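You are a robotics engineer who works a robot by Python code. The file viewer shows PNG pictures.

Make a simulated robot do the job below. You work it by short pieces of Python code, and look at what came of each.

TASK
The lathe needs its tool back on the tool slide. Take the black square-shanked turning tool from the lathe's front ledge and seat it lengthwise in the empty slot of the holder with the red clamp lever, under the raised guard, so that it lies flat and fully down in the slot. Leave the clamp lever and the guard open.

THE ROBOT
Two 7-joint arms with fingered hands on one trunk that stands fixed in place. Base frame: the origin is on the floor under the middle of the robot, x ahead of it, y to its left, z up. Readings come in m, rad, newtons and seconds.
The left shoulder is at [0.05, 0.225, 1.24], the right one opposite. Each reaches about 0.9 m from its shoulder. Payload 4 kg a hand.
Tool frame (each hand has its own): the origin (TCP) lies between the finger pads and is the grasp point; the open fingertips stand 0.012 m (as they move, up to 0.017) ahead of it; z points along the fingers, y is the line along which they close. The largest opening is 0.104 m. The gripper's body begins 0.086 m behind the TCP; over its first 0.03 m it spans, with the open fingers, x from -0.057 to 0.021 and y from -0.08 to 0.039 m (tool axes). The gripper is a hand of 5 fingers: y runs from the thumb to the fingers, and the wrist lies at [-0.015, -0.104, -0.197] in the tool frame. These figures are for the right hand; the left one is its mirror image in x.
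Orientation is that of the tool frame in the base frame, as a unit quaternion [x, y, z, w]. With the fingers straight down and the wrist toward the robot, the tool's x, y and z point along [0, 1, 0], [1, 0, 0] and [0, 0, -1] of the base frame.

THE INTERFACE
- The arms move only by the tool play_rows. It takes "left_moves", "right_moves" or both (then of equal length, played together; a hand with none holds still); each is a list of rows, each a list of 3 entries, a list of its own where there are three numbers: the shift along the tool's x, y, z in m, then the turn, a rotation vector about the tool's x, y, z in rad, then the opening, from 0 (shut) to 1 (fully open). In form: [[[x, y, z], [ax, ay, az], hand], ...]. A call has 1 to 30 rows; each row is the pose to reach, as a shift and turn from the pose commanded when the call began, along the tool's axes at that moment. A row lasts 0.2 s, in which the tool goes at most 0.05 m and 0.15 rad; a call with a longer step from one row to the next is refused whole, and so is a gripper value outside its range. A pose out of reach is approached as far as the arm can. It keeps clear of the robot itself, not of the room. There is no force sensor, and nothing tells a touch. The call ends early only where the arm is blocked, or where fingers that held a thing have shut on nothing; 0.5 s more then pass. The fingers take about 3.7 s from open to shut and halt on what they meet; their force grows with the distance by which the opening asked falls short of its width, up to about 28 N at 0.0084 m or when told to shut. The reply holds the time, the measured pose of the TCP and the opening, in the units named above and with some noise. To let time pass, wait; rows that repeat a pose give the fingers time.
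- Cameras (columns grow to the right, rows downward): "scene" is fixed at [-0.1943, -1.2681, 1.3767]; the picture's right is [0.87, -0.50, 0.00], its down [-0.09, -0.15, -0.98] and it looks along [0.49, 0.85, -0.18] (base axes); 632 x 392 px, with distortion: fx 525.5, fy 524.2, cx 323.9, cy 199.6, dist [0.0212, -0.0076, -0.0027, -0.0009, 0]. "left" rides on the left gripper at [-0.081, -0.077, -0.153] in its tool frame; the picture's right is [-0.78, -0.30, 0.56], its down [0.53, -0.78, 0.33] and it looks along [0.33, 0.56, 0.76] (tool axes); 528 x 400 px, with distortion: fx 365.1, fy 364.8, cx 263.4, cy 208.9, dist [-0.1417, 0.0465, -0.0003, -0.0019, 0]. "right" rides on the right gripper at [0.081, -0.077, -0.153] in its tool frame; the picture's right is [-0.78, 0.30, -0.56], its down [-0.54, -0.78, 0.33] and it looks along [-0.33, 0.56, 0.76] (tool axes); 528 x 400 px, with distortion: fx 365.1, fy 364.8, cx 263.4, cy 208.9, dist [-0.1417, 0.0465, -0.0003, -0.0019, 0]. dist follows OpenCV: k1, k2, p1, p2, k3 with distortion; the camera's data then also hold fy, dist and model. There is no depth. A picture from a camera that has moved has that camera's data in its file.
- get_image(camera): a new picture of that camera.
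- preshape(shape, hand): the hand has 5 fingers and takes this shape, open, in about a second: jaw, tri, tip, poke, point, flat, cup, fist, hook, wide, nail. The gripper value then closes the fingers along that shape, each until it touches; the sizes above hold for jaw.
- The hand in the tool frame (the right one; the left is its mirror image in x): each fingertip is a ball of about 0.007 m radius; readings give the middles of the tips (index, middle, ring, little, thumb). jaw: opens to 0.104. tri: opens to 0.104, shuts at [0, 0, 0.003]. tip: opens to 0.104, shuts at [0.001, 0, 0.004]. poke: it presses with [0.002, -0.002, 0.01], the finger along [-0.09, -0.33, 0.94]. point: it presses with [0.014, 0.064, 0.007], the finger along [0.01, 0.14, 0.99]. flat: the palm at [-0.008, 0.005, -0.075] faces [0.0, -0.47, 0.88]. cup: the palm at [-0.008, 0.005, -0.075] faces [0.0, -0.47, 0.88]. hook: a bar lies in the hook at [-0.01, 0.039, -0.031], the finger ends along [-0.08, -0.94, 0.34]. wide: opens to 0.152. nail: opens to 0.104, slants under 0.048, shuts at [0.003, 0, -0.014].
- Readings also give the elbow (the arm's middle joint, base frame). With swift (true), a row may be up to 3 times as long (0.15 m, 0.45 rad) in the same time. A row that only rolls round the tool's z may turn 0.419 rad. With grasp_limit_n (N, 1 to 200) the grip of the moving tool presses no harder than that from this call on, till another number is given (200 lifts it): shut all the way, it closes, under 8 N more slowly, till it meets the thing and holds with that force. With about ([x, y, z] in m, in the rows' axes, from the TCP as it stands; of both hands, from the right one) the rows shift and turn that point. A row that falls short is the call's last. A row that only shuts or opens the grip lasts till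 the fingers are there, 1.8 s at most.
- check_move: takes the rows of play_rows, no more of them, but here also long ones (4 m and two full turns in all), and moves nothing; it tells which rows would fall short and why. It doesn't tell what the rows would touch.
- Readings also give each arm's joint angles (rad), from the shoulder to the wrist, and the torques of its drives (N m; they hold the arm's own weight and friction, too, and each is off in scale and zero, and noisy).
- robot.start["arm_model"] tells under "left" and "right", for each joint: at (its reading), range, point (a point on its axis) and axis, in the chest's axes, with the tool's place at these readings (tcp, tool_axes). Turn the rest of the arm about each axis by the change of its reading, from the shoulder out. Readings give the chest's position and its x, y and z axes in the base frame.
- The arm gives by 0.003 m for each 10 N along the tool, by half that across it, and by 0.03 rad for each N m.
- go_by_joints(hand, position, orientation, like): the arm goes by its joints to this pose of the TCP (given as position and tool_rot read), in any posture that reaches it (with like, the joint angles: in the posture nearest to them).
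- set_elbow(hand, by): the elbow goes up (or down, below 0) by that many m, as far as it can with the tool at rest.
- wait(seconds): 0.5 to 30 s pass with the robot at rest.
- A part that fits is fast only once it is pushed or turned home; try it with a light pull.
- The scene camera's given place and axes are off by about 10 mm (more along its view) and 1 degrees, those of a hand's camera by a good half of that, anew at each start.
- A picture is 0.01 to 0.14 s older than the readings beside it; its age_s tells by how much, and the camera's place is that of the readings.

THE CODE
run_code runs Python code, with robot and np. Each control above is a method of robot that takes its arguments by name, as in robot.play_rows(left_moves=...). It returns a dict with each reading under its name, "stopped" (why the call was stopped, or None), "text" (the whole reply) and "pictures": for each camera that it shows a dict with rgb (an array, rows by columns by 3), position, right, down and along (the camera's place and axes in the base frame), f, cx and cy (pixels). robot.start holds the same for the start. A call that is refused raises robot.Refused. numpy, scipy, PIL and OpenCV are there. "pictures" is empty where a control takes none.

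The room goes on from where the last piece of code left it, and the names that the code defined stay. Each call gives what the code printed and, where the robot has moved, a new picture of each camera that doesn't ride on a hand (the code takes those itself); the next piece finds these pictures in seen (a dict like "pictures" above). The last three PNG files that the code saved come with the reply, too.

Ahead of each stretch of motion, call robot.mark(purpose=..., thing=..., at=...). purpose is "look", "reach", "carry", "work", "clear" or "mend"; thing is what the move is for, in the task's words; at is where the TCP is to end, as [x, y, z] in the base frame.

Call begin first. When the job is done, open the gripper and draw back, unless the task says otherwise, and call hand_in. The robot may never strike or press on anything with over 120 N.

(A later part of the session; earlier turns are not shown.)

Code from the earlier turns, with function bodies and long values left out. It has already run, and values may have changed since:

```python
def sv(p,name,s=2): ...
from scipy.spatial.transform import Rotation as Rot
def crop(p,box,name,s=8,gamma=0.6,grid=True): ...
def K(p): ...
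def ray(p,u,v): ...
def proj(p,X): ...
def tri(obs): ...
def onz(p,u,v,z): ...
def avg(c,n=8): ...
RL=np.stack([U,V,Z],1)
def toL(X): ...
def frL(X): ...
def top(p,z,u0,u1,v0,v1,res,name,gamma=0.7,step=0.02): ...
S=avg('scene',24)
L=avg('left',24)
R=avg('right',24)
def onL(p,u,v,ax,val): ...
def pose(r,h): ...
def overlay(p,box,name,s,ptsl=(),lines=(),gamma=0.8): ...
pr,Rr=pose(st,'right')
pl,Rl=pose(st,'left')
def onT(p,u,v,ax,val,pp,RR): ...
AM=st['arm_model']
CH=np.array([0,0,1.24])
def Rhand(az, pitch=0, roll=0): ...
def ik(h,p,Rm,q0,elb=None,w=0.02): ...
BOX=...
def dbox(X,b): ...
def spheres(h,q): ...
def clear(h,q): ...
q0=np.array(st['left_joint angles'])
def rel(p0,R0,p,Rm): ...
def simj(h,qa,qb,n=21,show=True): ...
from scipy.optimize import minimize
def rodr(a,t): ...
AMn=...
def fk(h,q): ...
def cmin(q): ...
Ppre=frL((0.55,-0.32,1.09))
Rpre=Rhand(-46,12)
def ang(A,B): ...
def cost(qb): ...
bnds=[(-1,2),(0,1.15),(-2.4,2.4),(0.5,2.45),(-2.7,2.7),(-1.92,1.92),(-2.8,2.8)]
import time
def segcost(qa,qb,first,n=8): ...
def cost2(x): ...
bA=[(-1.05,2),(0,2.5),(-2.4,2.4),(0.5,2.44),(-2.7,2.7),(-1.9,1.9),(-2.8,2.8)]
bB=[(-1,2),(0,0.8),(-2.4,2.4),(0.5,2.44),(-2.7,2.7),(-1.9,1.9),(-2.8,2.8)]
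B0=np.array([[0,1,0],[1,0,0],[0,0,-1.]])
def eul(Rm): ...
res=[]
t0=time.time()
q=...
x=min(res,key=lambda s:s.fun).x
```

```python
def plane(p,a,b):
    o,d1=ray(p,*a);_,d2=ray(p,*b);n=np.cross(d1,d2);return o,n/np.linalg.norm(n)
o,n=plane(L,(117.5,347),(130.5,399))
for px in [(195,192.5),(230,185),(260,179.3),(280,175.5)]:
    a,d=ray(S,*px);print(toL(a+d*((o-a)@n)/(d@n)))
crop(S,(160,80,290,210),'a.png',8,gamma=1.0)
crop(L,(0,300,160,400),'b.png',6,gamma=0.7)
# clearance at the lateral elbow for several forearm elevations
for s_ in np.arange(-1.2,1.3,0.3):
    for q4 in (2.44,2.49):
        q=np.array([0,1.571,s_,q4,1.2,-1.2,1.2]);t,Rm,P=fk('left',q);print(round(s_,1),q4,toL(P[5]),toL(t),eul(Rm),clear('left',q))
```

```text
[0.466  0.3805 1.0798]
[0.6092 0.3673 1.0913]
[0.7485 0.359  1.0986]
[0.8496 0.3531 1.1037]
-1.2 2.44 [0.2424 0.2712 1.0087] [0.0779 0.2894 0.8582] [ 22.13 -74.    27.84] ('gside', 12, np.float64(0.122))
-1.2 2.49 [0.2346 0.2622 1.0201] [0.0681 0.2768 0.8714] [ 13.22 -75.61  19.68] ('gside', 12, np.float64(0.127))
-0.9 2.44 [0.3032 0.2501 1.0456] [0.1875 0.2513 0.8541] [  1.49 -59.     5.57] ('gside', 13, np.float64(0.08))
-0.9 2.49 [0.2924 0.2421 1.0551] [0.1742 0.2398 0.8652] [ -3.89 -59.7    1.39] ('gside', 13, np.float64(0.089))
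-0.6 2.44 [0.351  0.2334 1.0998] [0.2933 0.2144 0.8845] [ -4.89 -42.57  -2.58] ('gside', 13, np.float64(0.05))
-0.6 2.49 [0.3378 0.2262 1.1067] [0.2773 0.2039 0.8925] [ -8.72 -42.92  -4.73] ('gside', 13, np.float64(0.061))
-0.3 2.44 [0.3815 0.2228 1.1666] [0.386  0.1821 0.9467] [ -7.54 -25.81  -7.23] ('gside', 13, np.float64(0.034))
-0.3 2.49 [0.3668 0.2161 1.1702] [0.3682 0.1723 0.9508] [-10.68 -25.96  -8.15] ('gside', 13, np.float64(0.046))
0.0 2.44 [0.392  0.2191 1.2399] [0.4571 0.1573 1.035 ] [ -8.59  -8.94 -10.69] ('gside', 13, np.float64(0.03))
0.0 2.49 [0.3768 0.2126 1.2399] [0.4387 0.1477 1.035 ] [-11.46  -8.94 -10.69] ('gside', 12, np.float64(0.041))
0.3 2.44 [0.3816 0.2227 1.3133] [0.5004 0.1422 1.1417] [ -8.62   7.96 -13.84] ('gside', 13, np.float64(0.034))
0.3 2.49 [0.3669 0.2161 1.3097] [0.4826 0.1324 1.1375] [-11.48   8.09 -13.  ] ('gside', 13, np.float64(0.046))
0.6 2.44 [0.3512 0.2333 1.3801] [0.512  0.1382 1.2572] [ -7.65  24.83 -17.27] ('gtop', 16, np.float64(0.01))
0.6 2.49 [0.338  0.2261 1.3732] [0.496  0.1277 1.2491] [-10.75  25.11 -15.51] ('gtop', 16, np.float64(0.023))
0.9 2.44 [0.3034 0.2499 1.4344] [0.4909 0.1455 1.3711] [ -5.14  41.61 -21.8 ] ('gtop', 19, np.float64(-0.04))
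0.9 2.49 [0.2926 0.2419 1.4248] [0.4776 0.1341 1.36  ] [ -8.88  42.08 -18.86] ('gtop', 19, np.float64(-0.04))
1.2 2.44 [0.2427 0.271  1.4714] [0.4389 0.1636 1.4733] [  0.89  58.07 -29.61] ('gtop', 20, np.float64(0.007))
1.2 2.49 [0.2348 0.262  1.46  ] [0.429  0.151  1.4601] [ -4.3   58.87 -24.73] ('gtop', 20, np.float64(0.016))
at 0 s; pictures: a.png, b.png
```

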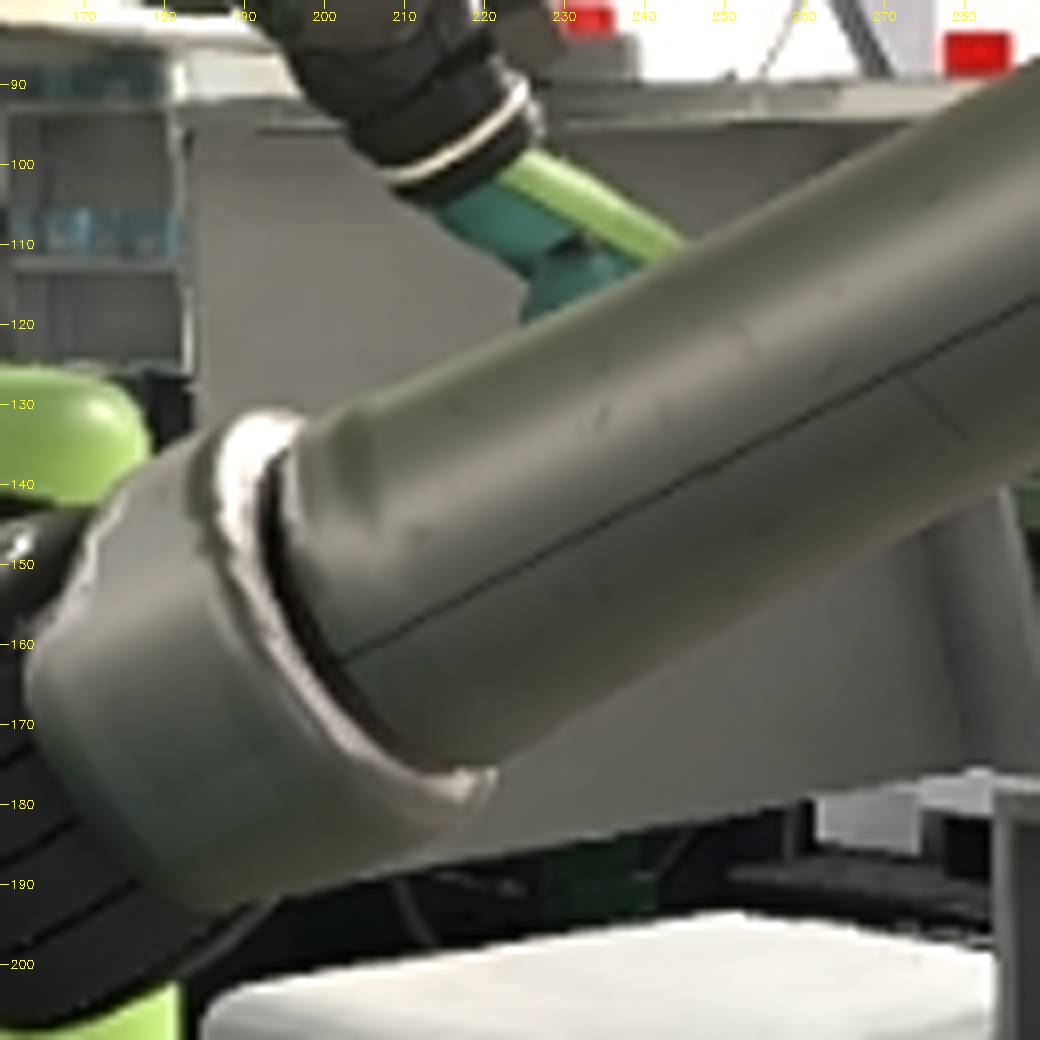

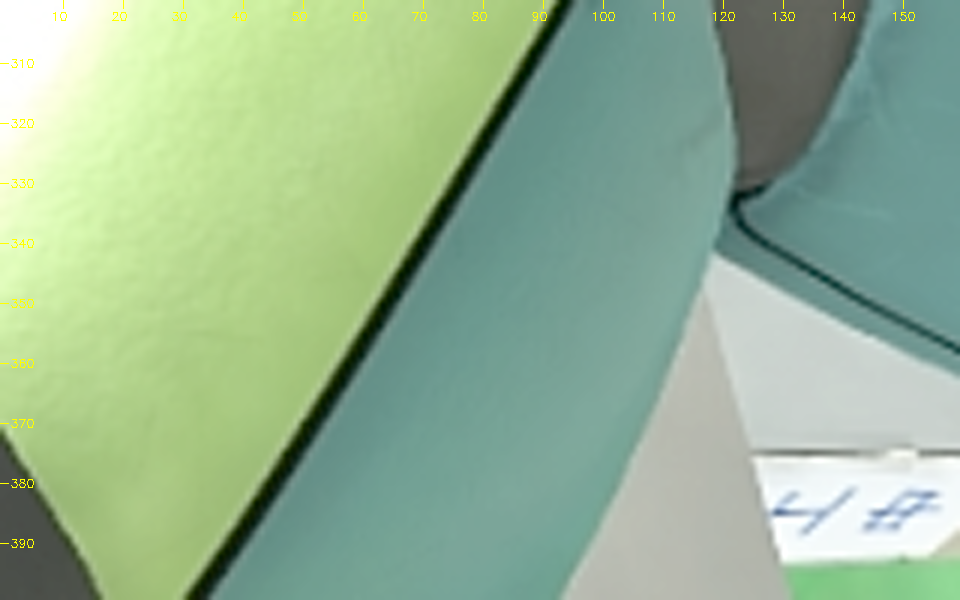

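```python
def devi(qa,qb):
    T=np.array([fk('left',qa+(qb-qa)*s)[0] for s in np.linspace(0,1,7)]);a,b=T[0],T[-1]
    k=np.clip((T-a)@(b-a)/((b-a)@(b-a)),0,1);return np.linalg.norm(T-a-np.outer(k,b-a),axis=1).max()
def cost3(x): return cost2(x)+500*max(0,devi(x[:7],x[7:])-0.165)**2
bA[3]=(0.5,2.47);bB[3]=(0.5,2.47);bA[1]=(0,2.45)
s=minimize(cost3,np.array([-0.3,2.4,0.66,2.46,1.74,-0.93,1.44,0.2,0.5,-0.5,2.46,0.2,-1.4,0.45]),bounds=bA+bB,method='L-BFGS-B',options=dict(maxiter=80))
x=s.x;qA,qB=x[:7],x[7:]
for q in (qA,qB):
    t,Rm,P=fk('left',q);print(s.fun,q,toL(t),eul(Rm));print(robot.check_move(left_moves=[rel(pl,Rl,t,Rm)+[1]])['text'].split('\n')[0])
print(simj('left',q0,qA,5));print(simj('left',qA,qB,11))
print(robot.check_move(right_moves=[rel(pr,Rr,frL((0.45,-0.58,1.19)),Rhand(45))+[1]])['text'])
```

```text
1.3519055272968896 [-0.2713  2.45    0.6098  2.47    1.7212 -0.8819  1.4342] [0.392  0.0395 1.1381] [-19.32  -9.14  -1.08]
every row is in reach
1.3519055272968896 [ 0.0468  0.5782 -0.3661  2.47    0.4179 -1.3469  0.3214] [ 0.421  -0.0105  0.9458] [-45.78  12.17  -1.07]
left hand would fall short: row 1 (row 1: joint 4 at its end (1 is at the shoulder); short by 0.245 m and 0.471 rad; another posture of the arm reaches the last pose)
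0.00 [0.3883 0.043  1.2666] el [0.2253 0.3991 1.5062] wr [0.2884 0.0773 1.4638] ('gtop', 19, np.float64(0.014)) 0.0
0.25 [0.3965 0.0398 1.2349] el [0.2381 0.3915 1.5065] wr [0.3039 0.0754 1.4354] ('gtop', 18, np.float64(0.037)) 0.008
0.50 [0.3999 0.0382 1.2025] el [0.251 0.384 1.506] wr [0.316  0.0755 1.4065] ('gtop', 16, np.float64(0.045)) 0.01
0.75 [0.3985 0.0381 1.17  ] el [0.2639 0.3765 1.5046] wr [0.3248 0.0774 1.3776] ('gtop', 15, np.float64(0.048)) 0.008
1.00 [0.392  0.0395 1.1381] el [0.2767 0.3689 1.5024] wr [0.3304 0.081  1.3491] ('gtop', 14, np.float64(0.052)) 0.0
(np.float64(0.01), np.float64(0.0), np.float64(0.014))
0.00 [0.392  0.0395 1.1381] el [0.2767 0.3689 1.5024] wr [0.3304 0.081  1.3491] ('gtop', 14, np.float64(0.052)) 0.0
0.10 [0.4224 0.0719 1.1369] el [0.2755 0.4211 1.4601] wr [0.3507 0.1212 1.343 ] ('gtop', 14, np.float64(0.04)) 0.044
0.20 [0.4451 0.1022 1.1252] el [0.2719 0.4638 1.4088] wr [0.3659 0.1576 1.3269] ('gtop', 15, np.float64(0.041)) 0.083
0.30 [0.4606 0.1266 1.1041] el [0.2666 0.4955 1.3501] wr [0.376  0.1872 1.3021] ('gside', 12, np.float64(0.043)) 0.114
0.40 [0.4692 0.1418 1.0759] el [0.2601 0.5146 1.2865] wr [0.3816 0.2075 1.271 ] ('gside', 12, np.float64(0.037)) 0.135
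0.50 [0.4718 0.1456 1.0438] el [0.2529 0.5204 1.2204] wr [0.3828 0.2168 1.2363] ('gside', 13, np.float64(0.036)) 0.144
0.60 [0.4692 0.1366 1.0112] el [0.2453 0.5126 1.1546] wr [0.3801 0.2143 1.2011] ('gside', 13, np.float64(0.042)) 0.14
0.70 [0.4621 0.1149 0.9819] el [0.2375 0.4916 1.0916] wr [0.3737 0.2004 1.1687] ('gside', 12, np.float64(0.054)) 0.123
0.80 [0.4514 0.0816 0.9593] el [0.2296 0.4582 1.034 ] wr [0.3639 0.1761 1.1422] ('head', 21, np.float64(0.069)) 0.093
0.90 [0.4376 0.0388 0.9465] el [0.2214 0.4138 0.9842] wr [0.3507 0.1436 1.124 ] ('head', 22, np.float64(0.051)) 0.051
1.00 [ 0.421  -0.0105  0.9458] el [0.2128 0.3603 0.9441] wr [0.3342 0.1055 1.1162] ('head', 22, np.float64(0.048)) 0.0
(np.float64(0.144), np.float64(0.0), np.float64(0.036))
every row is in reach
right fingertips at the last pose, as now bent (base frame): [[0.636, -0.345, 1.188], [0.652, -0.351, 1.187], [0.667, -0.359, 1.191], [0.679, -0.367, 1.21], [0.59, -0.453, 1.188]]
at 0 s; pictures: scene
```

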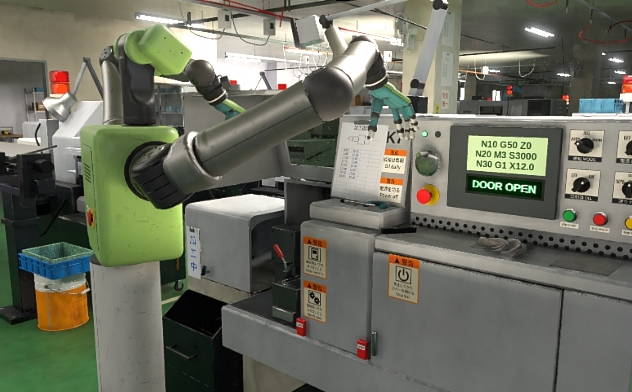

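```python
LOG=[]
def show(r):
    global last; last=r
    print('t',r['time'],'stopped',r['stopped'])
    for h in ('left','right'):
        p,Rm=pose(r,h);print(h,toL(p),eul(Rm),'open',r[h+'_opening'],'q',np.round(r[h+'_joint angles'],2),'el',toL(r[h+'_elbow']))
    print('tips',r['left_fingertips'],clear('left',np.array(r['left_joint angles'])))
def snap(c,n=10):
    rs=[robot.get_image(camera=c) for i in range(n)];ims=[r['pictures'][c] for r in rs]
    p=dict(ims[0]); p['rgb']=np.mean([i['rgb'] for i in ims],0).round().astype(np.uint8)
    for k in ['position','right','down','along']: p[k]=np.mean([i[k] for i in ims],0)
    p['cam']=c
    return p
def gj(q):
    t,Rm,_=fk('left',q)
    return robot.go_by_joints(hand='left',position=[float(v) for v in t],orientation=[float(v) for v in Rot.from_matrix(Rm).as_quat()],like=[float(v) for v in q])
robot.mark(purpose='reach',thing='black square-shanked turning tool',at=[float(v) for v in frL((0.628,-0.356,1.04))])
r=gj(qA);show(r);print(r['text'])
L1=snap('left');sv(L1,'a.png')
```

```text
t 1.2 stopped None
left [0.3909 0.0383 1.1363] [-19.29  -9.24  -1.15] open 0.1036 q [-0.33  2.39  0.68  2.47  1.69 -0.95  1.44] el [0.2918 0.38   1.4868]
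right [ 0.5236 -0.3695  1.3045] [-10.92  -0.16   0.01] open 0.1037 q [ 2.15  0.67 -1.68  1.46  1.61 -1.36  0.67] el [ 0.136  -0.4936  1.3986]
tips [[-0.0056, 0.0569, 0.0037], [0.0111, 0.0588, 0.0044], [0.0283, 0.0601, -0.0003], [0.0428, 0.0571, -0.0189], [0.0006, -0.059, 0.0014]] ('gtop', 14, np.float64(0.05))
time: 1.2
left_position: [0.3566, 0.1647, 1.1363]
left_tool_rot: [0.705, 0.705, -0.064, -0.05]
left_opening: 0.1036
left_shape: jaw
left_fingertips: [[-0.0056, 0.0569, 0.0037], [0.0111, 0.0588, 0.0044], [0.0283, 0.0601, -0.0003], [0.0428, 0.0571, -0.0189], [0.0006, -0.059, 0.0014]]
left_joint angles: [-0.328, 2.393, 0.675, 2.47, 1.693, -0.953, 1.445]
left_joint torques: [7.72, 5.3, 4.17, -3.71, -0.55, 0.05, 0.08]
left_elbow: [0.1506, 0.4548, 1.4868]
right_position: [0.616, -0.1768, 1.3045]
right_tool_rot: [0.654, 0.756, -0.001, -0.001]
right_opening: 0.1037
right_shape: jaw
right_fingertips: [[0.0061, 0.0587, 0.0026], [-0.0112, 0.0589, 0.0036], [-0.0278, 0.0592, 0.0], [-0.0431, 0.0572, -0.019], [-0.0004, -0.0586, 0.0013]]
right_joint angles: [2.155, 0.667, -1.681, 1.459, 1.606, -1.36, 0.668]
right_joint torques: [12.84, -1.43, 8.16, -1.93, -0.24, 0.62, -0.17]
right_elbow: [0.2908, -0.4214, 1.3986]
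chest position: [-0.0004, -0.0003, 1.2413]
chest axes: [[1.0, 0.0, 0.0002], [0.0, 1.0, -0.0001], [-0.0002, 0.0001, 1.0]]
at 1 s; pictures: scene, a.png
```

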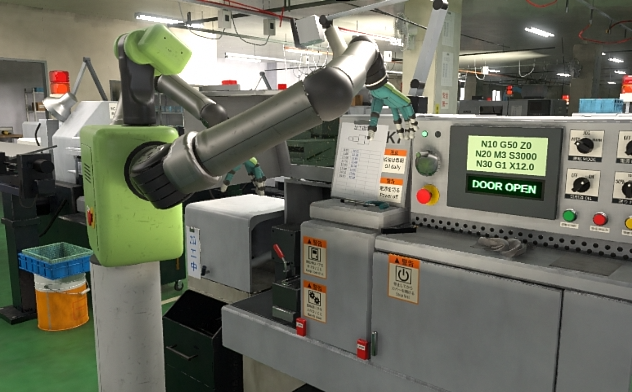

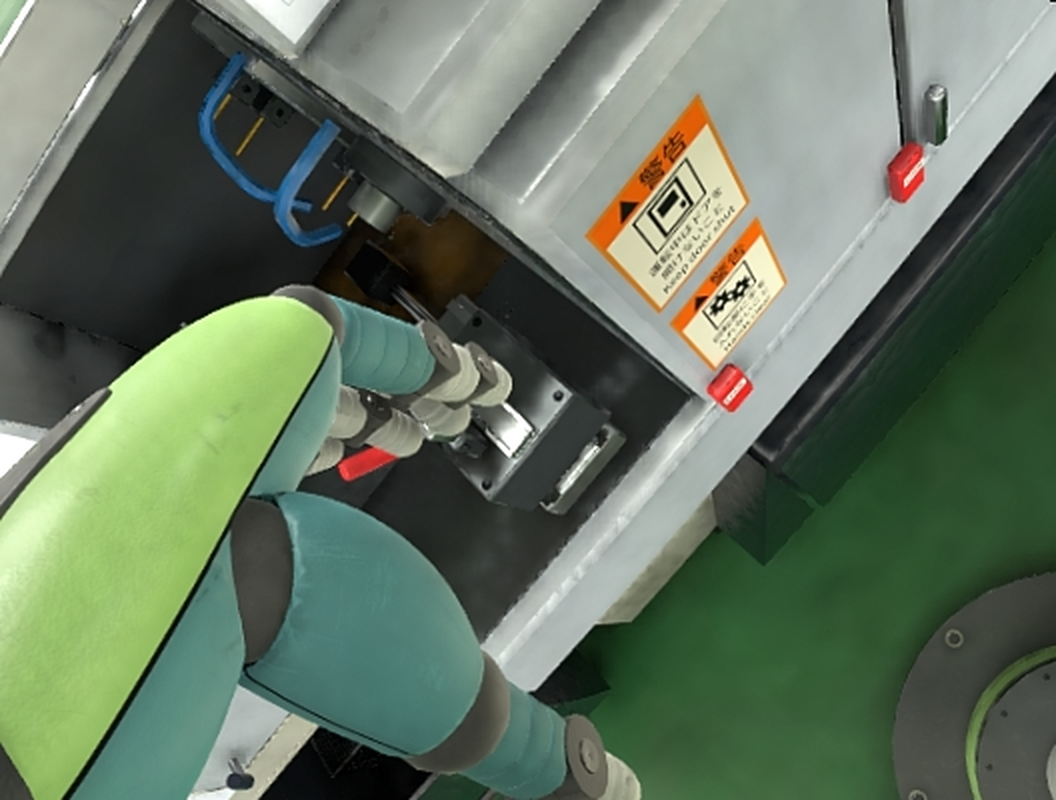

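```python
qn=np.array(last['left_joint angles']);t,Rm,P=fk('left',qB)
ok=True
for de in [(0,0,0),(0,0.03,0.03),(0,-0.04,-0.02)]:
    q,er=ik('left',t,Rm,qB,P[3]+de);o=simj('left',qn,q,show=False);print(np.round(q,2),o);ok&=o[2]>0.025 and o[0]<0.18
if ok:
    r=gj(qB);show(r)
    L2=snap('left');sv(L2,'a.png')
```

```text
[ 0.05  0.58 -0.37  2.47  0.42 -1.35  0.32] (np.float64(0.149), np.float64(-0.002), np.float64(0.036))
[ 0.1   0.68 -0.45  2.47  0.42 -1.3   0.43] (np.float64(0.149), np.float64(-0.001), np.float64(0.036))
[ 0.    0.46 -0.29  2.47  0.41 -1.4   0.2 ] (np.float64(0.15), np.float64(-0.003), np.float64(0.036))
Traceback (most recent call last):
  File "code17", line 7, in <module>
    r=gj(qB);show(r)
  File "code16", line 17, in gj
    return robot.go_by_joints(hand='left',position=[float(v) for v in t],orientation=[float(v) for v in Rot.from_matrix(Rm).as_quat()],like=[float(v) for v in q])
           ~~~~~~~~~~~~~~~~~~^^^^^^^^^^^^^^^^^^^^^^^^^^^^^^^^^^^^^^^^^^^^^^^^^^^^^^^^^^^^^^^^^^^^^^^^^^^^^^^^^^^^^^^^^^^^^^^^^^^^^^^^^^^^^^^^^^^^^^^^^^^^^^^^^^^^^
Refused: it found no way there; nothing moved
at 1 s; pictures: scene
```

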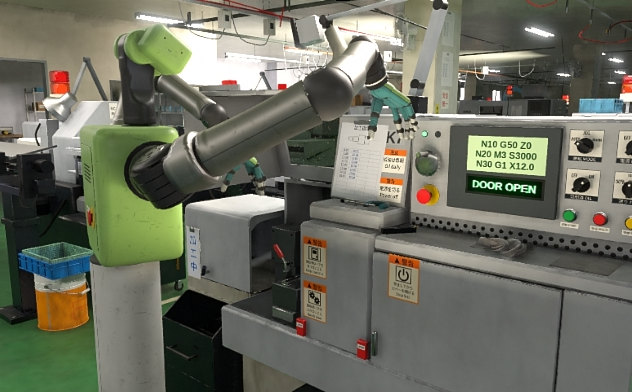

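```python
def costB(qb):
    t,Rm,_=fk('left',qb)
    return segcost(qn,qb,False)+np.linalg.norm(t-Ppre)+0.25*ang(Rm,Rpre)+500*max(0,devi(qn,qb)-0.15)**2
cands=[]
for q4 in (2.42,2.38,2.33):
    bB[3]=(0.5,q4)
    s=minimize(costB,np.array([0.05,0.58,-0.37,q4,0.42,-1.35,0.32]),bounds=bB,method='L-BFGS-B',options=dict(maxiter=80))
    t,Rm,P=fk('left',s.x);print(s.x,toL(t),eul(Rm),simj('left',qn,s.x,show=False));cands.append(s.x)
    p_,R_=pose(last,'left');print(robot.check_move(left_moves=[rel(p_,R_,t,Rm)+[1]])['text'].split('\n')[0])
```

```text
[-0.1495  0.2863 -0.2149  2.42    0.3582 -1.2329  0.0374] [ 0.421  -0.0281  0.9236] [-43.62  17.49  -4.71] (np.float64(0.15), np.float64(-0.003), np.float64(0.031))
left hand would fall short: row 1 (row 1: joint 4 at its end (1 is at the shoulder); short by 0.198 m and 0.559 rad; another posture of the arm reaches the last pose)
[-0.2239  0.3088 -0.2213  2.38    0.3091 -1.1318  0.0342] [ 0.4199 -0.017   0.8921] [-42.46  16.63  -3.33] (np.float64(0.151), np.float64(-0.001), np.float64(0.027))
left hand would fall short: row 1 (row 1: joint 4 at its end (1 is at the shoulder); short by 0.226 m and 0.541 rad; another posture of the arm reaches the last pose)
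[-0.3565  0.3335 -0.2572  2.33    0.2246 -0.8856  0.0856] [ 0.4047 -0.017   0.8571] [-39.86  20.03  -4.64] (np.float64(0.151), np.float64(0.0), np.float64(0.023))
left hand would fall short: row 1 (row 1: joint 4 at its end (1 is at the shoulder); short by 0.261 m and 0.576 rad; another posture of the arm reaches the last pose)
at 1 s; pictures: scene
```

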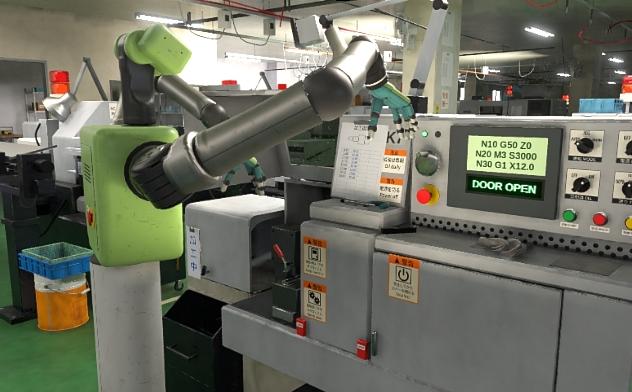

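```python
qB=np.array([0.0,0.52,-0.37,2.40,0.42,-1.35,0.28]);t,Rm,P=fk('left',qB);o=simj('left',qn,qB,show=False);print(toL(t),eul(Rm),o)
if o[2]>0.024:
    try:
        r=gj(qB);show(r)
        L2=snap('left');sv(L2,'a.png')
    except robot.Refused as e: print('refused',e)
```

```text
[ 0.412  -0.0146  0.9089] [-45.25   7.53  -3.82] (np.float64(0.16), np.float64(-0.0), np.float64(0.029))
refused it found no way there; nothing moved
at 1 s; pictures: scene
```

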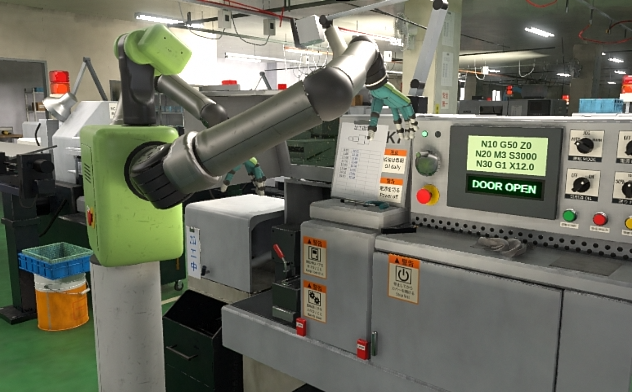

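```python
def swivel(t,Rm,qs,n=14,step=0.15):
    out=[]
    P=fk('left',qs)[2];ax=P[5]-P[1];ax/=np.linalg.norm(ax)
    for sg in (-1,1):
        q=qs.copy()
        for i in range(0 if sg>0 else 1,n):
            e=P[1]+rodr(ax,sg*i*step)@(P[3]-P[1]);q,er=ik('left',t,Rm,q,e,0.05)
            if er>0.003 or np.linalg.norm(fk('left',q)[2][3]-e)>0.02: break
            out.append((sg*i*step,q))
    return sorted(out,key=lambda a:a[0])
for a,q in swivel(t,Rm,qB): print(round(a,2),np.round(q,2),toL(fk('left',q)[2][3]),[float(v) for v in simj('left',qn,q,show=False)])
for s_ in np.linspace(0,1,9): print(eul(fk('left',qn+(qB-qn)*s_)[1]))
S1=snap('scene');crop(S1,(120,30,340,230),'a.png',5,gamma=0.9)
```

```text
-1.05 [-0.12 -0.38  0.1   2.4   0.16 -1.65 -0.64] [0.0609 0.081  0.9144] [0.191, -0.007, 0.029]
-0.9 [-0.13 -0.28  0.05  2.4   0.2  -1.63 -0.53] [0.0679 0.1129 0.9036] [0.185, -0.006, 0.029]
-0.75 [-0.13 -0.14 -0.01  2.4   0.25 -1.6  -0.4 ] [0.0809 0.1562 0.894 ] [0.178, -0.005, 0.029]
-0.6 [-0.12 -0.01 -0.08  2.4   0.3  -1.56 -0.26] [0.0976 0.1992 0.8902] [0.173, -0.004, 0.029]
-0.45 [-0.11  0.13 -0.14  2.4   0.34 -1.51 -0.12] [0.1178 0.2408 0.8923] [0.168, -0.003, 0.029]
-0.3 [-0.08  0.26 -0.21  2.4   0.37 -1.46  0.01] [0.1409 0.2801 0.9002] [0.164, -0.002, 0.028]
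-0.15 [-0.05  0.39 -0.29  2.4   0.4  -1.41  0.15] [0.1665 0.3162 0.9138] [0.162, -0.001, 0.029]
0.0 [ 0.    0.52 -0.37  2.4   0.42 -1.35  0.28] [0.1938 0.3482 0.9326] [0.16, -0.0, 0.029]
0.15 [ 0.07  0.64 -0.47  2.4   0.43 -1.29  0.41] [0.2224 0.3756 0.9564] [0.159, -0.0, 0.029]
0.3 [ 0.16  0.76 -0.59  2.4   0.44 -1.23  0.55] [0.2517 0.3977 0.9846] [0.161, 0.0, 0.029]
0.45 [ 0.28  0.87 -0.74  2.4   0.43 -1.17  0.69] [0.2809 0.4139 1.0165] [0.164, 0.0, 0.028]
0.6 [ 0.44  0.96 -0.94  2.4   0.42 -1.11  0.83] [0.3094 0.424  1.0515] [0.168, 0.0, 0.028]
0.75 [ 0.66  1.02 -1.18  2.4   0.39 -1.06  0.98] [0.3366 0.4276 1.0887] [0.175, 0.0, 0.027]
0.9 [ 0.92  1.06 -1.47  2.4   0.36 -1.    1.14] [0.3618 0.4248 1.1273] [0.18, 0.0, 0.006]
1.05 [ 1.2   1.05 -1.78  2.4   0.31 -0.96  1.3 ] [0.3845 0.4156 1.1665] [0.184, 0.0, -0.013]
1.2 [ 1.45  1.   -2.05  2.4   0.25 -0.92  1.47] [0.4042 0.4001 1.2055] [0.183, 0.0, -0.037]
1.35 [ 1.64  0.93 -2.28  2.4   0.19 -0.89  1.65] [0.4205 0.3787 1.2432] [0.18, -0.0, -0.06]
1.5 [ 1.79  0.83 -2.46  2.4   0.12 -0.86  1.83] [0.4329 0.3518 1.2789] [0.176, -0.0, -0.06]
1.65 [ 1.86  0.76 -2.55  2.4   0.07 -0.86  1.95] [0.4384 0.3333 1.2991] [0.173, 0.0, -0.06]
[-19.39  -9.22  -1.13]
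[-19.77  -5.13  -2.22]
[-20.25  -2.37  -2.81]
[-21.42  -0.76  -3.21]
[-23.68   0.13  -3.59]
[-27.26   0.84  -4.03]
[-32.2    1.99  -4.43]
[-38.3    4.11  -4.51]
[-45.25   7.53  -3.82]
at 1 s; pictures: a.png
```

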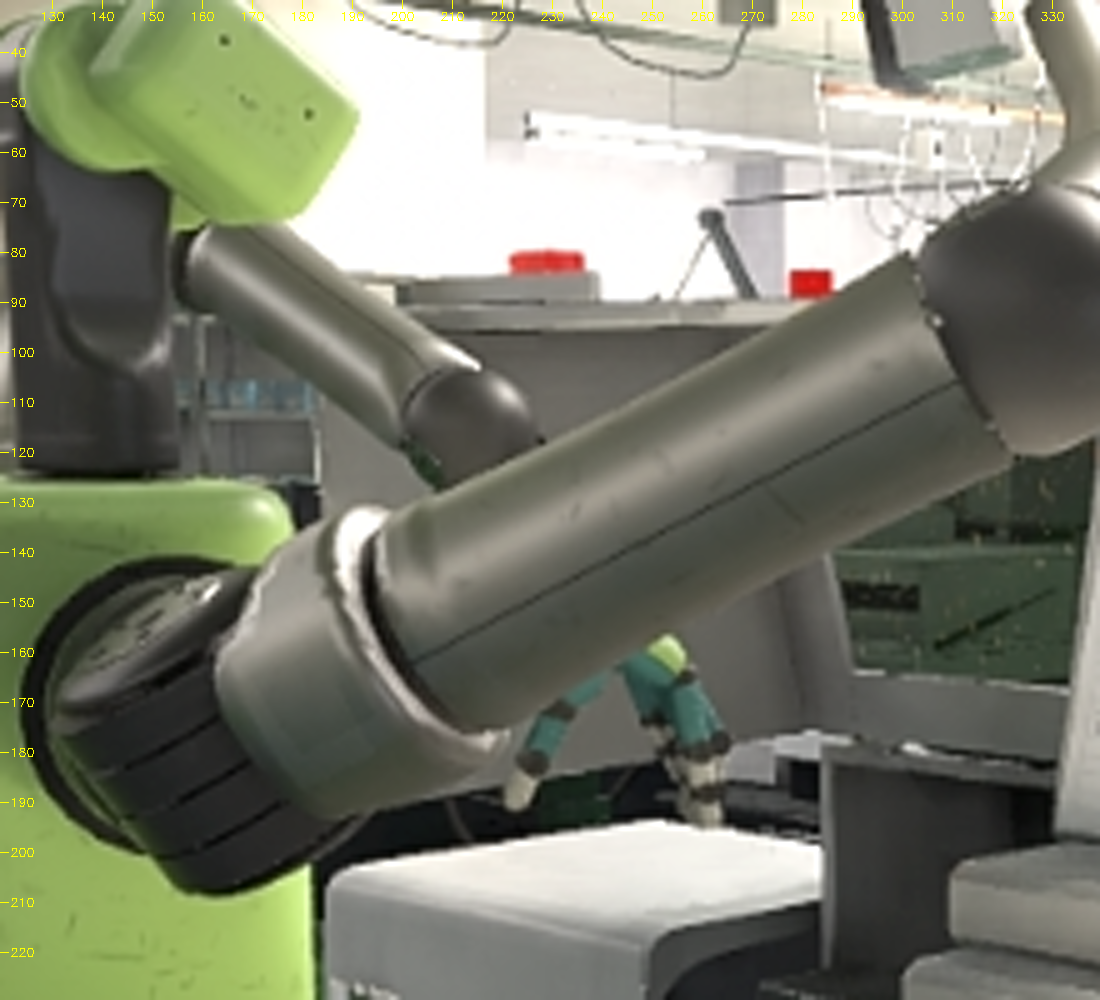

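```python
qB=np.array([0.0468,0.5782,-0.3661,2.46,0.4179,-1.3469,0.3214])
for s_ in (0.9,0.8,0.7,0.6):
    q=qn+(qB-qn)*s_;o=simj('left',qn,q,show=False);print(s_,np.round(q,2),toL(fk('left',q)[0]),o)
    try:
        r=gj(q);show(r);L2=snap('left');sv(L2,'a.png');break
    except robot.Refused as e: print('refused',e)
```

```text
0.9 [ 0.01  0.76 -0.26  2.46  0.55 -1.31  0.43] [0.4395 0.0418 0.9428] (np.float64(0.125), np.float64(0.0), np.float64(0.035))
refused it found no way there; nothing moved
0.8 [-0.03  0.94 -0.16  2.46  0.67 -1.27  0.55] [0.4534 0.0859 0.9556] (np.float64(0.101), np.float64(0.0), np.float64(0.035))
refused it found no way there; nothing moved
0.7 [-0.07  1.12 -0.05  2.46  0.8  -1.23  0.66] [0.4641 0.1202 0.9784] (np.float64(0.077), np.float64(0.0), np.float64(0.035))
t 4.3 stopped None
left [0.4631 0.1197 0.9779] [-31.04   3.97  -2.93] open 0.1036 q [-0.06  1.12 -0.06  2.46  0.8  -1.23  0.66] el [0.2348 0.4893 1.088 ]
right [ 0.5237 -0.3698  1.3044] [-10.92  -0.16   0.01] open 0.1037 q [ 2.15  0.67 -1.68  1.46  1.61 -1.36  0.67] el [ 0.136  -0.4936  1.3986]
tips [[-0.0056, 0.0569, 0.0037], [0.0111, 0.0588, 0.0044], [0.0283, 0.0601, -0.0003], [0.0428, 0.0571, -0.0189], [0.0006, -0.059, 0.0014]] ('gside', 12, np.float64(0.054))
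at 4 s; pictures: scene, a.png
```

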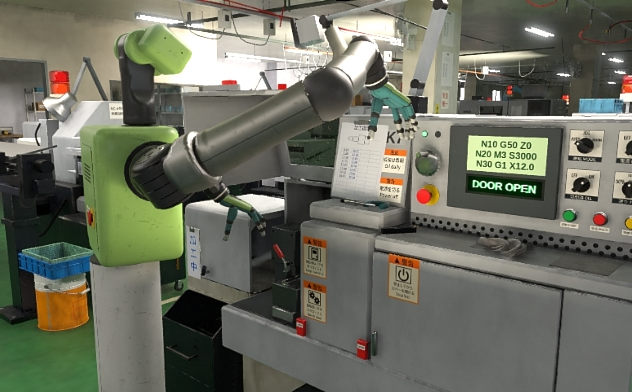

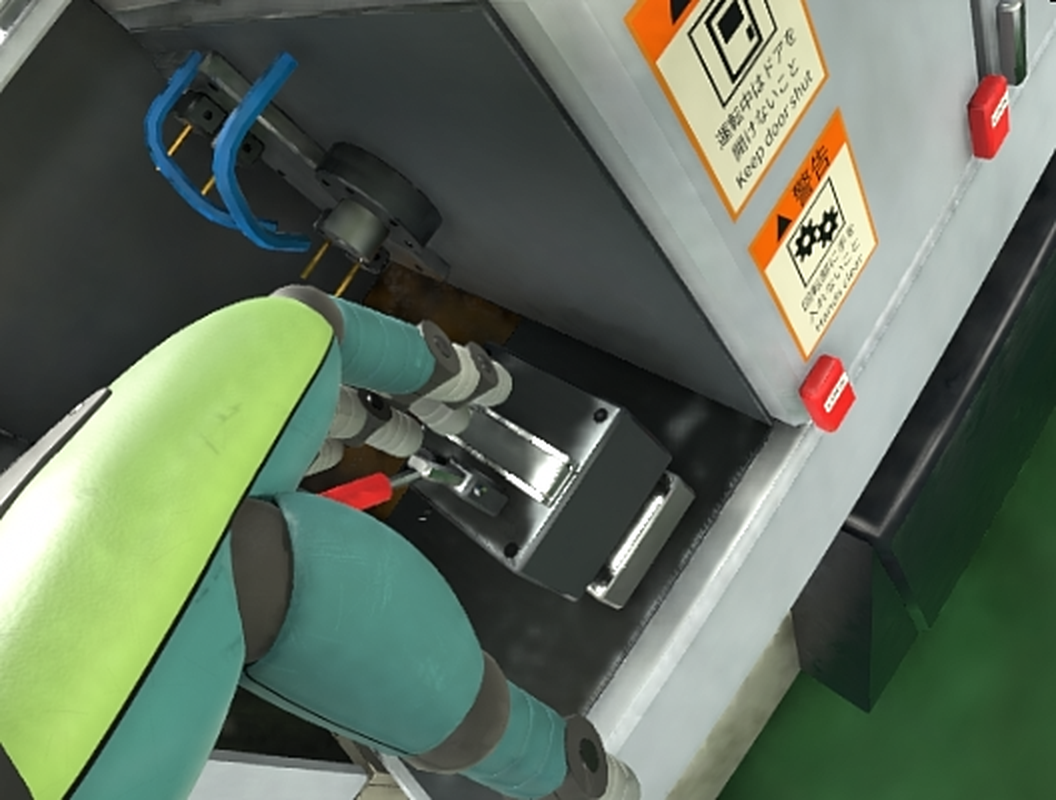

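```python
L2=snap('left',20);S2=snap('scene',16)
crop(L2,(155,165,325,305),'a.png',7,gamma=0.7)
crop(L1,(160,140,320,270),'b.png',7,gamma=0.7)
crop(S2,(195,160,300,260),'c.png',10,gamma=0.8)
```

```text
at 4 s; pictures: a.png, b.png, c.png
```

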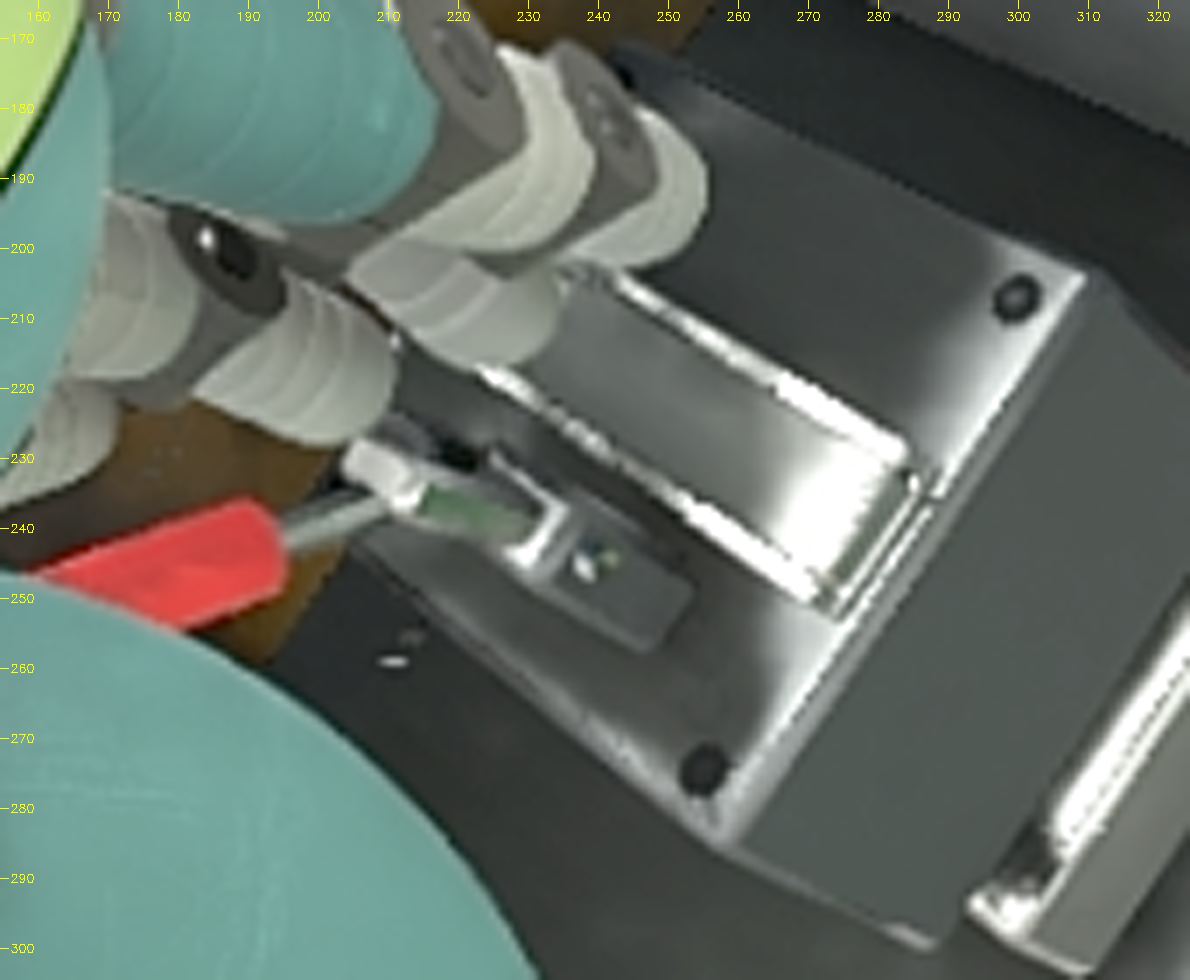

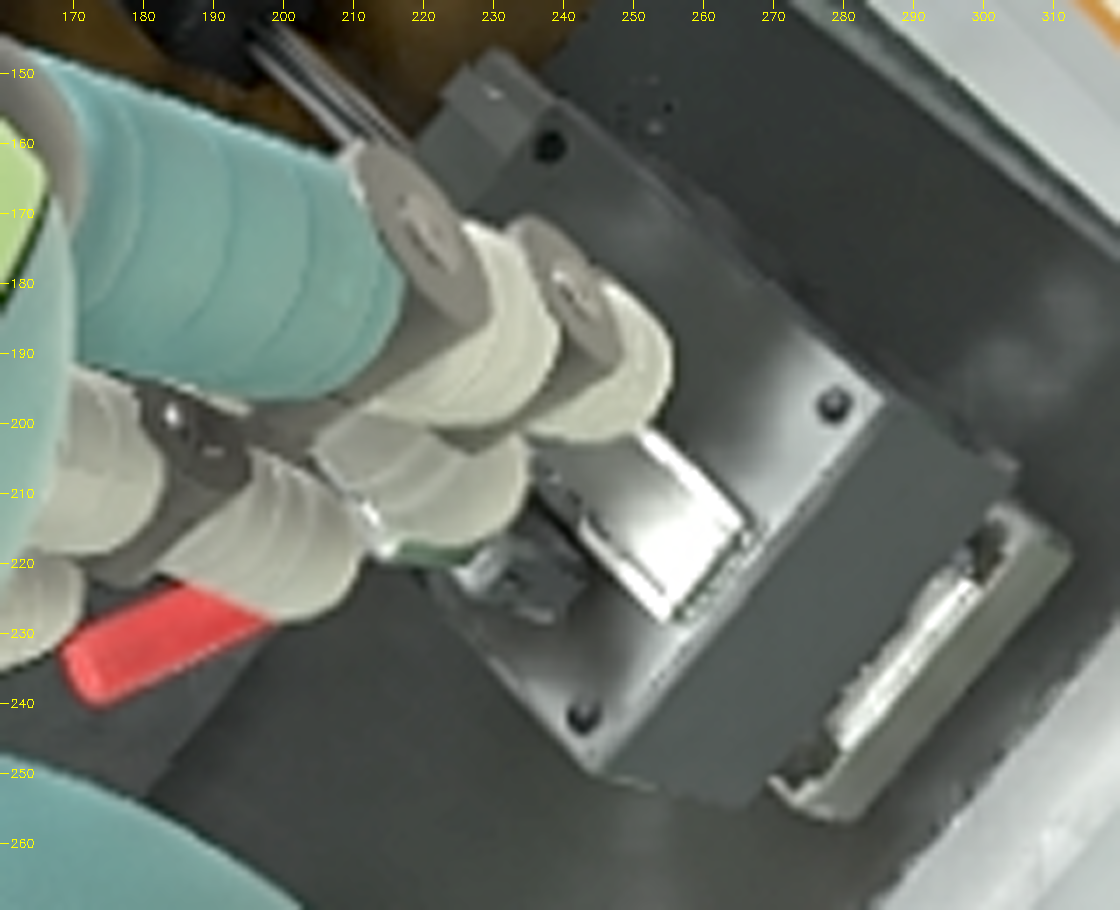

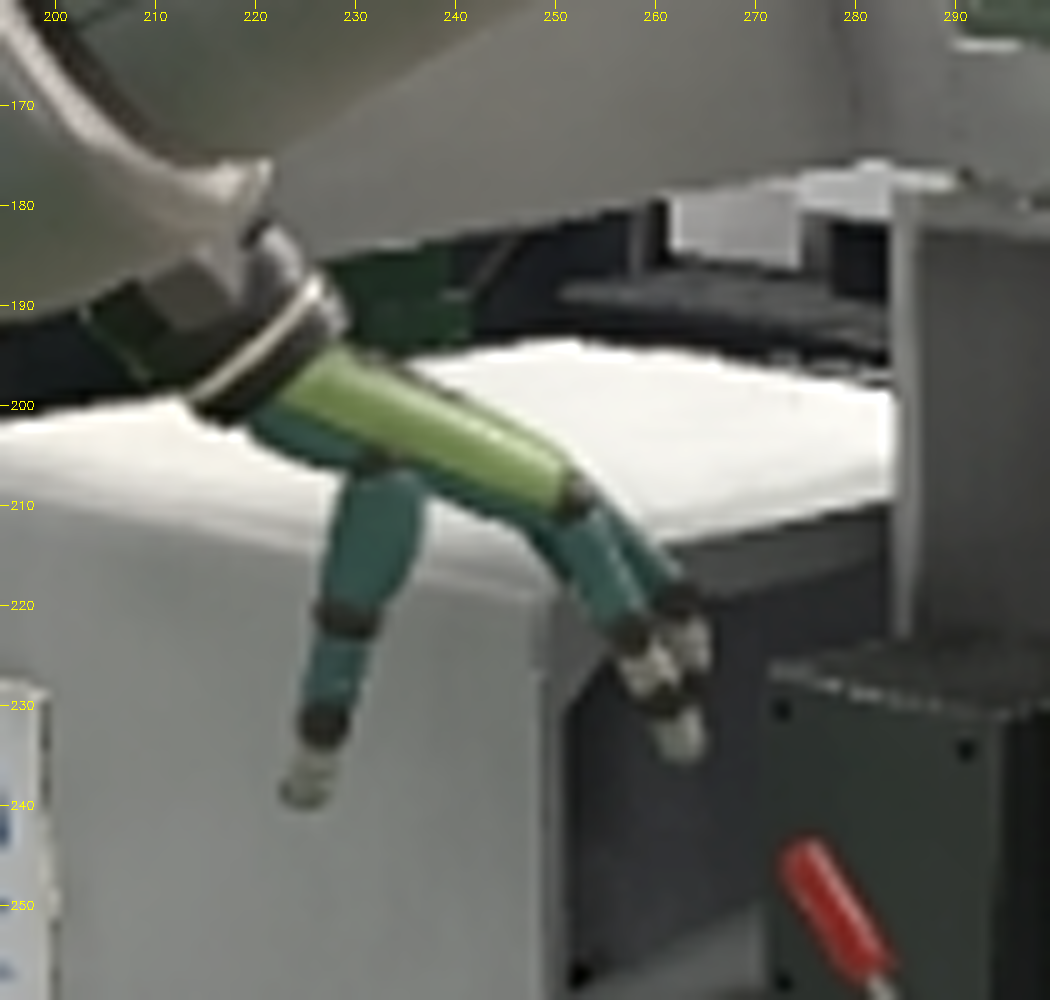

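```python
def camat(h,p,Rm):
    b,pp,RR=(L,pl,Rl) if h=='left' else (R,pr,Rr)
    c=dict(b);c['position']=p+Rm@((b['position']-pp)@RR)
    for k in ('right','down','along'): c[k]=Rm@(b[k]@RR)
    return c
for p_,az in [((0.45,-0.58,1.19),45),((0.46,-0.56,1.15),50),((0.47,-0.57,1.13),60)]:
    c=camat('right',frL(p_),Rhand(az));print(toL(c['position']),proj(c,frL([(0.594,-0.319,1.04),(0.673,-0.378,1.04),(0.674,-0.399,1.13),(0.55,-0.29,1.09)])).round(0).tolist())
    print(robot.check_move(right_moves=[rel(pr,Rr,frL(p_),Rhand(az))+[1]])['text'].split('\n')[0], ik('right',frL(p_),Rhand(az),np.array(last['right_joint angles'])))
qn=np.array(last['left_joint angles'])
for p_,az,pt in [((0.55,-0.34,1.085),-46,10),((0.50,-0.30,1.08),-46,10),((0.46,-0.2,1.04),-46,10),((0.44,-0.12,1.0),-44,10),((0.44,-0.05,0.99),-42,10)]:
    for e in [(0.15,0.2,0.85),(0.25,0.3,0.9)]:
        q,er=ik('left',frL(p_),Rhand(az,pt),np.array([0.7,0.1,-0.59,1.9,0.38,-1.6,0.36]),frL(e))
        print(p_,np.round(q,2),round(er,4),[float(v) for v in simj('left',qn,q,show=False)])
```

```text
[ 0.3402 -0.576   1.3427] [[211.0, 60.0], [276.0, 103.0], [329.0, 76.0], [189.0, 6.0]]
every row is in reach (array([ 1.7605,  0.9343, -1.4153,  0.9837,  2.0506, -1.5491, -0.9886]), np.float64(3.0696470423260827e-06))
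[ 0.3503 -0.5656  1.3027] [[243.0, 63.0], [309.0, 113.0], [372.0, 86.0], [226.0, 1.0]]
every row is in reach (array([ 1.6809,  0.9248, -1.4105,  1.0281,  2.0685, -1.5052, -1.0542]), np.float64(3.038611768623163e-06))
[ 0.3629 -0.5946  1.2827] [[279.0, 67.0], [339.0, 126.0], [406.0, 101.0], [269.0, 2.0]]
every row is in reach (array([ 1.6343,  0.815 , -1.3647,  0.8163,  2.0631, -1.635 , -1.3005]), np.float64(4.339180331447078e-06))
(0.55, -0.34, 1.085) [ 0.89 -0.38 -0.42  1.39  0.01 -1.51  0.13] 0.0002 [0.14, -0.023, -0.04]
(0.55, -0.34, 1.085) [ 1.   -0.2  -0.66  1.39  0.26 -1.48  0.36] 0.0002 [0.121, -0.024, -0.04]
(0.5, -0.3, 1.08) [ 0.73 -0.36 -0.47  1.67 -0.04 -1.66  0.13] 0.0001 [0.112, -0.027, -0.027]
(0.5, -0.3, 1.08) [ 0.89 -0.13 -0.7   1.67  0.23 -1.63  0.42] 0.0001 [0.097, -0.023, -0.02]
(0.46, -0.2, 1.04) [ 0.49 -0.2  -0.48  2.06  0.01 -1.76  0.08] 0.0001 [0.068, -0.029, -0.012]
(0.46, -0.2, 1.04) [ 0.67  0.07 -0.69  2.06  0.26 -1.72  0.43] 0.0001 [0.057, -0.022, -0.012]
(0.44, -0.12, 1.0) [ 0.28 -0.06 -0.42  2.29  0.06 -1.75  0.04] 0.0001 [0.044, -0.03, -0.004]
(0.44, -0.12, 1.0) [ 0.46  0.25 -0.62  2.29  0.26 -1.69  0.42] 0.0001 [0.036, -0.024, -0.001]
(0.44, -0.05, 0.99) [ 0.17  0.01 -0.25  2.42  0.15 -1.76 -0.04] 0.0 [0.026, -0.018, 0.013]
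(0.44, -0.05, 0.99) [ 0.29  0.36 -0.44  2.42  0.33 -1.66  0.34] 0.0 [0.022, -0.016, 0.016]
at 4 s; pictures: scene
```

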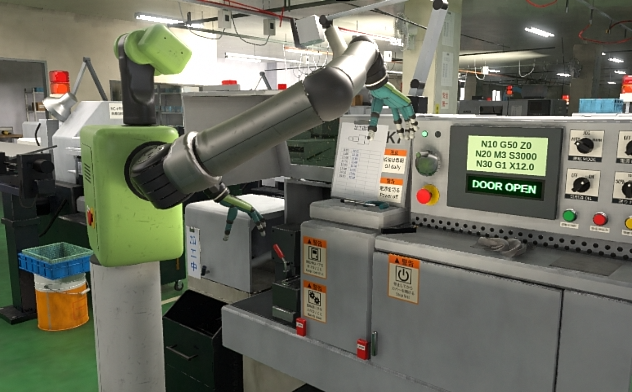

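```python
Ppre=frL((0.53,-0.33,1.085));Rpre=Rhand(-46,10)
def costC(qb):
    t,Rm,P=fk('left',qb);c=0
    ss=np.linspace(0,1,11);F=[fk('left',qn+(qb-qn)*s) for s in ss];T=np.array([f[0] for f in F])
    c=np.linalg.norm(np.diff(T,axis=0),axis=1).sum()+0.2*sum(ang(F[i][1],F[i+1][1]) for i in range(10))
    for s in ss[1:]: c+=600*max(0,0.035-cmin(qn+(qb-qn)*s))**2
    c+=300*max(0,min(T[0,2],T[-1,2])-T[:,2].min()-0.03)**2+500*max(0,devi(qn,qb)-0.07)**2
    c+=50*max(0,toL(P[3])[1]-0.2)**2
    return c+1.05*np.linalg.norm(t-Ppre)+0.2*ang(Rm,Rpre)
bB=[(-1,2),(-0.15,0.8),(-2.4,2.4),(0.5,2.44),(-2.7,2.7),(-1.85,1.9),(-2.8,2.8)]
s=minimize(costC,np.array([0.5,0.05,-0.69,2.3,0.26,-1.72,0.3]),bounds=bB,method='L-BFGS-B',options=dict(maxiter=100))
qC=s.x;t,Rm,P=fk('left',qC);print(qC,toL(t),eul(Rm));print(simj('left',qn,qC,9))
```

```text
[ 0.2026  0.1268 -0.4449  2.44    0.1731 -1.7389  0.1509] [ 0.4055 -0.0798  0.9874] [-45.58   9.72  -0.3 ]
0.00 [0.4637 0.1196 0.9779] el [0.2348 0.4902 1.0867] wr [0.376  0.202  1.1664] ('gside', 12, np.float64(0.054)) 0.0
0.12 [0.4613 0.1047 0.9659] el [0.2313 0.4682 1.0484] wr [0.3727 0.1885 1.1535] ('gside', 12, np.float64(0.063)) 0.013
0.25 [0.4576 0.0856 0.9567] el [0.2285 0.441  1.0132] wr [0.3687 0.1712 1.1432] ('head', 21, np.float64(0.07)) 0.023
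0.38 [0.4526 0.0628 0.9508] el [0.2263 0.4089 0.982 ] wr [0.3639 0.1509 1.1363] ('head', 21, np.float64(0.054)) 0.03
0.50 [0.4462 0.0369 0.949 ] el [0.2246 0.3727 0.9554] wr [0.3581 0.1281 1.1332] ('head', 21, np.float64(0.046)) 0.033
0.62 [0.4384 0.0089 0.9515] el [0.2229 0.333  0.9337] wr [0.3511 0.1036 1.1343] ('head', 22, np.float64(0.033)) 0.032
0.75 [ 0.4291 -0.0206  0.9587] el [0.2211 0.2906 0.9175] wr [0.3428 0.0783 1.1398] ('head', 22, np.float64(0.038)) 0.026
0.88 [ 0.4182 -0.0504  0.9707] el [0.2188 0.2463 0.907 ] wr [0.333  0.0531 1.1498] ('head', 22, np.float64(0.049)) 0.016
1.00 [ 0.4055 -0.0798  0.9874] el [0.2157 0.2009 0.9024] wr [0.3216 0.0287 1.1641] ('head', 22, np.float64(0.063)) 0.0
(np.float64(0.033), np.float64(-0.029), np.float64(0.033))
at 4 s; pictures: none, as the robot has not moved
```

```python
try:
    r=gj(qC);show(r)
    L3=snap('left');sv(L3,'a.png')
    r=robot.preshape(shape='wide',hand='left');show(r)
except robot.Refused as e: print('refused',e)
```

```text
t 6.2 stopped None
left [ 0.4041 -0.0799  0.9877] [-45.32   9.59  -0.44] open 0.1036 q [ 0.63  0.63 -0.91  2.44  0.42 -1.54  0.8 ] el [0.3573 0.32   1.0123]
right [ 0.5237 -0.3697  1.3044] [-10.92  -0.16   0.01] open 0.1037 q [ 2.15  0.67 -1.68  1.46  1.61 -1.36  0.67] el [ 0.136  -0.4936  1.3986]
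tips [[-0.0056, 0.0569, 0.0037], [0.0111, 0.0588, 0.0044], [0.0283, 0.0601, -0.0003], [0.0428, 0.0571, -0.0189], [0.0006, -0.059, 0.0014]] ('gside', 7, np.float64(0.036))
t 7.2 stopped None
left [ 0.4041 -0.0799  0.9877] [-45.4    9.57  -0.69] open 0.1511 q [ 0.63  0.63 -0.91  2.44  0.42 -1.53  0.8 ] el [0.3585 0.3225 1.0093]
right [ 0.5236 -0.3698  1.3043] [-10.92  -0.16   0.01] open 0.1037 q [ 2.15  0.67 -1.68  1.46  1.61 -1.36  0.67] el [ 0.136  -0.4936  1.3986]
tips [[-0.0063, 0.0821, -0.014], [0.0117, 0.0812, -0.0128], [0.0277, 0.0805, -0.0148], [0.0448, 0.0757, -0.036], [-0.0001, -0.0829, -0.0142]] ('gside', 7, np.float64(0.037))
at 7 s; pictures: scene, a.png
```

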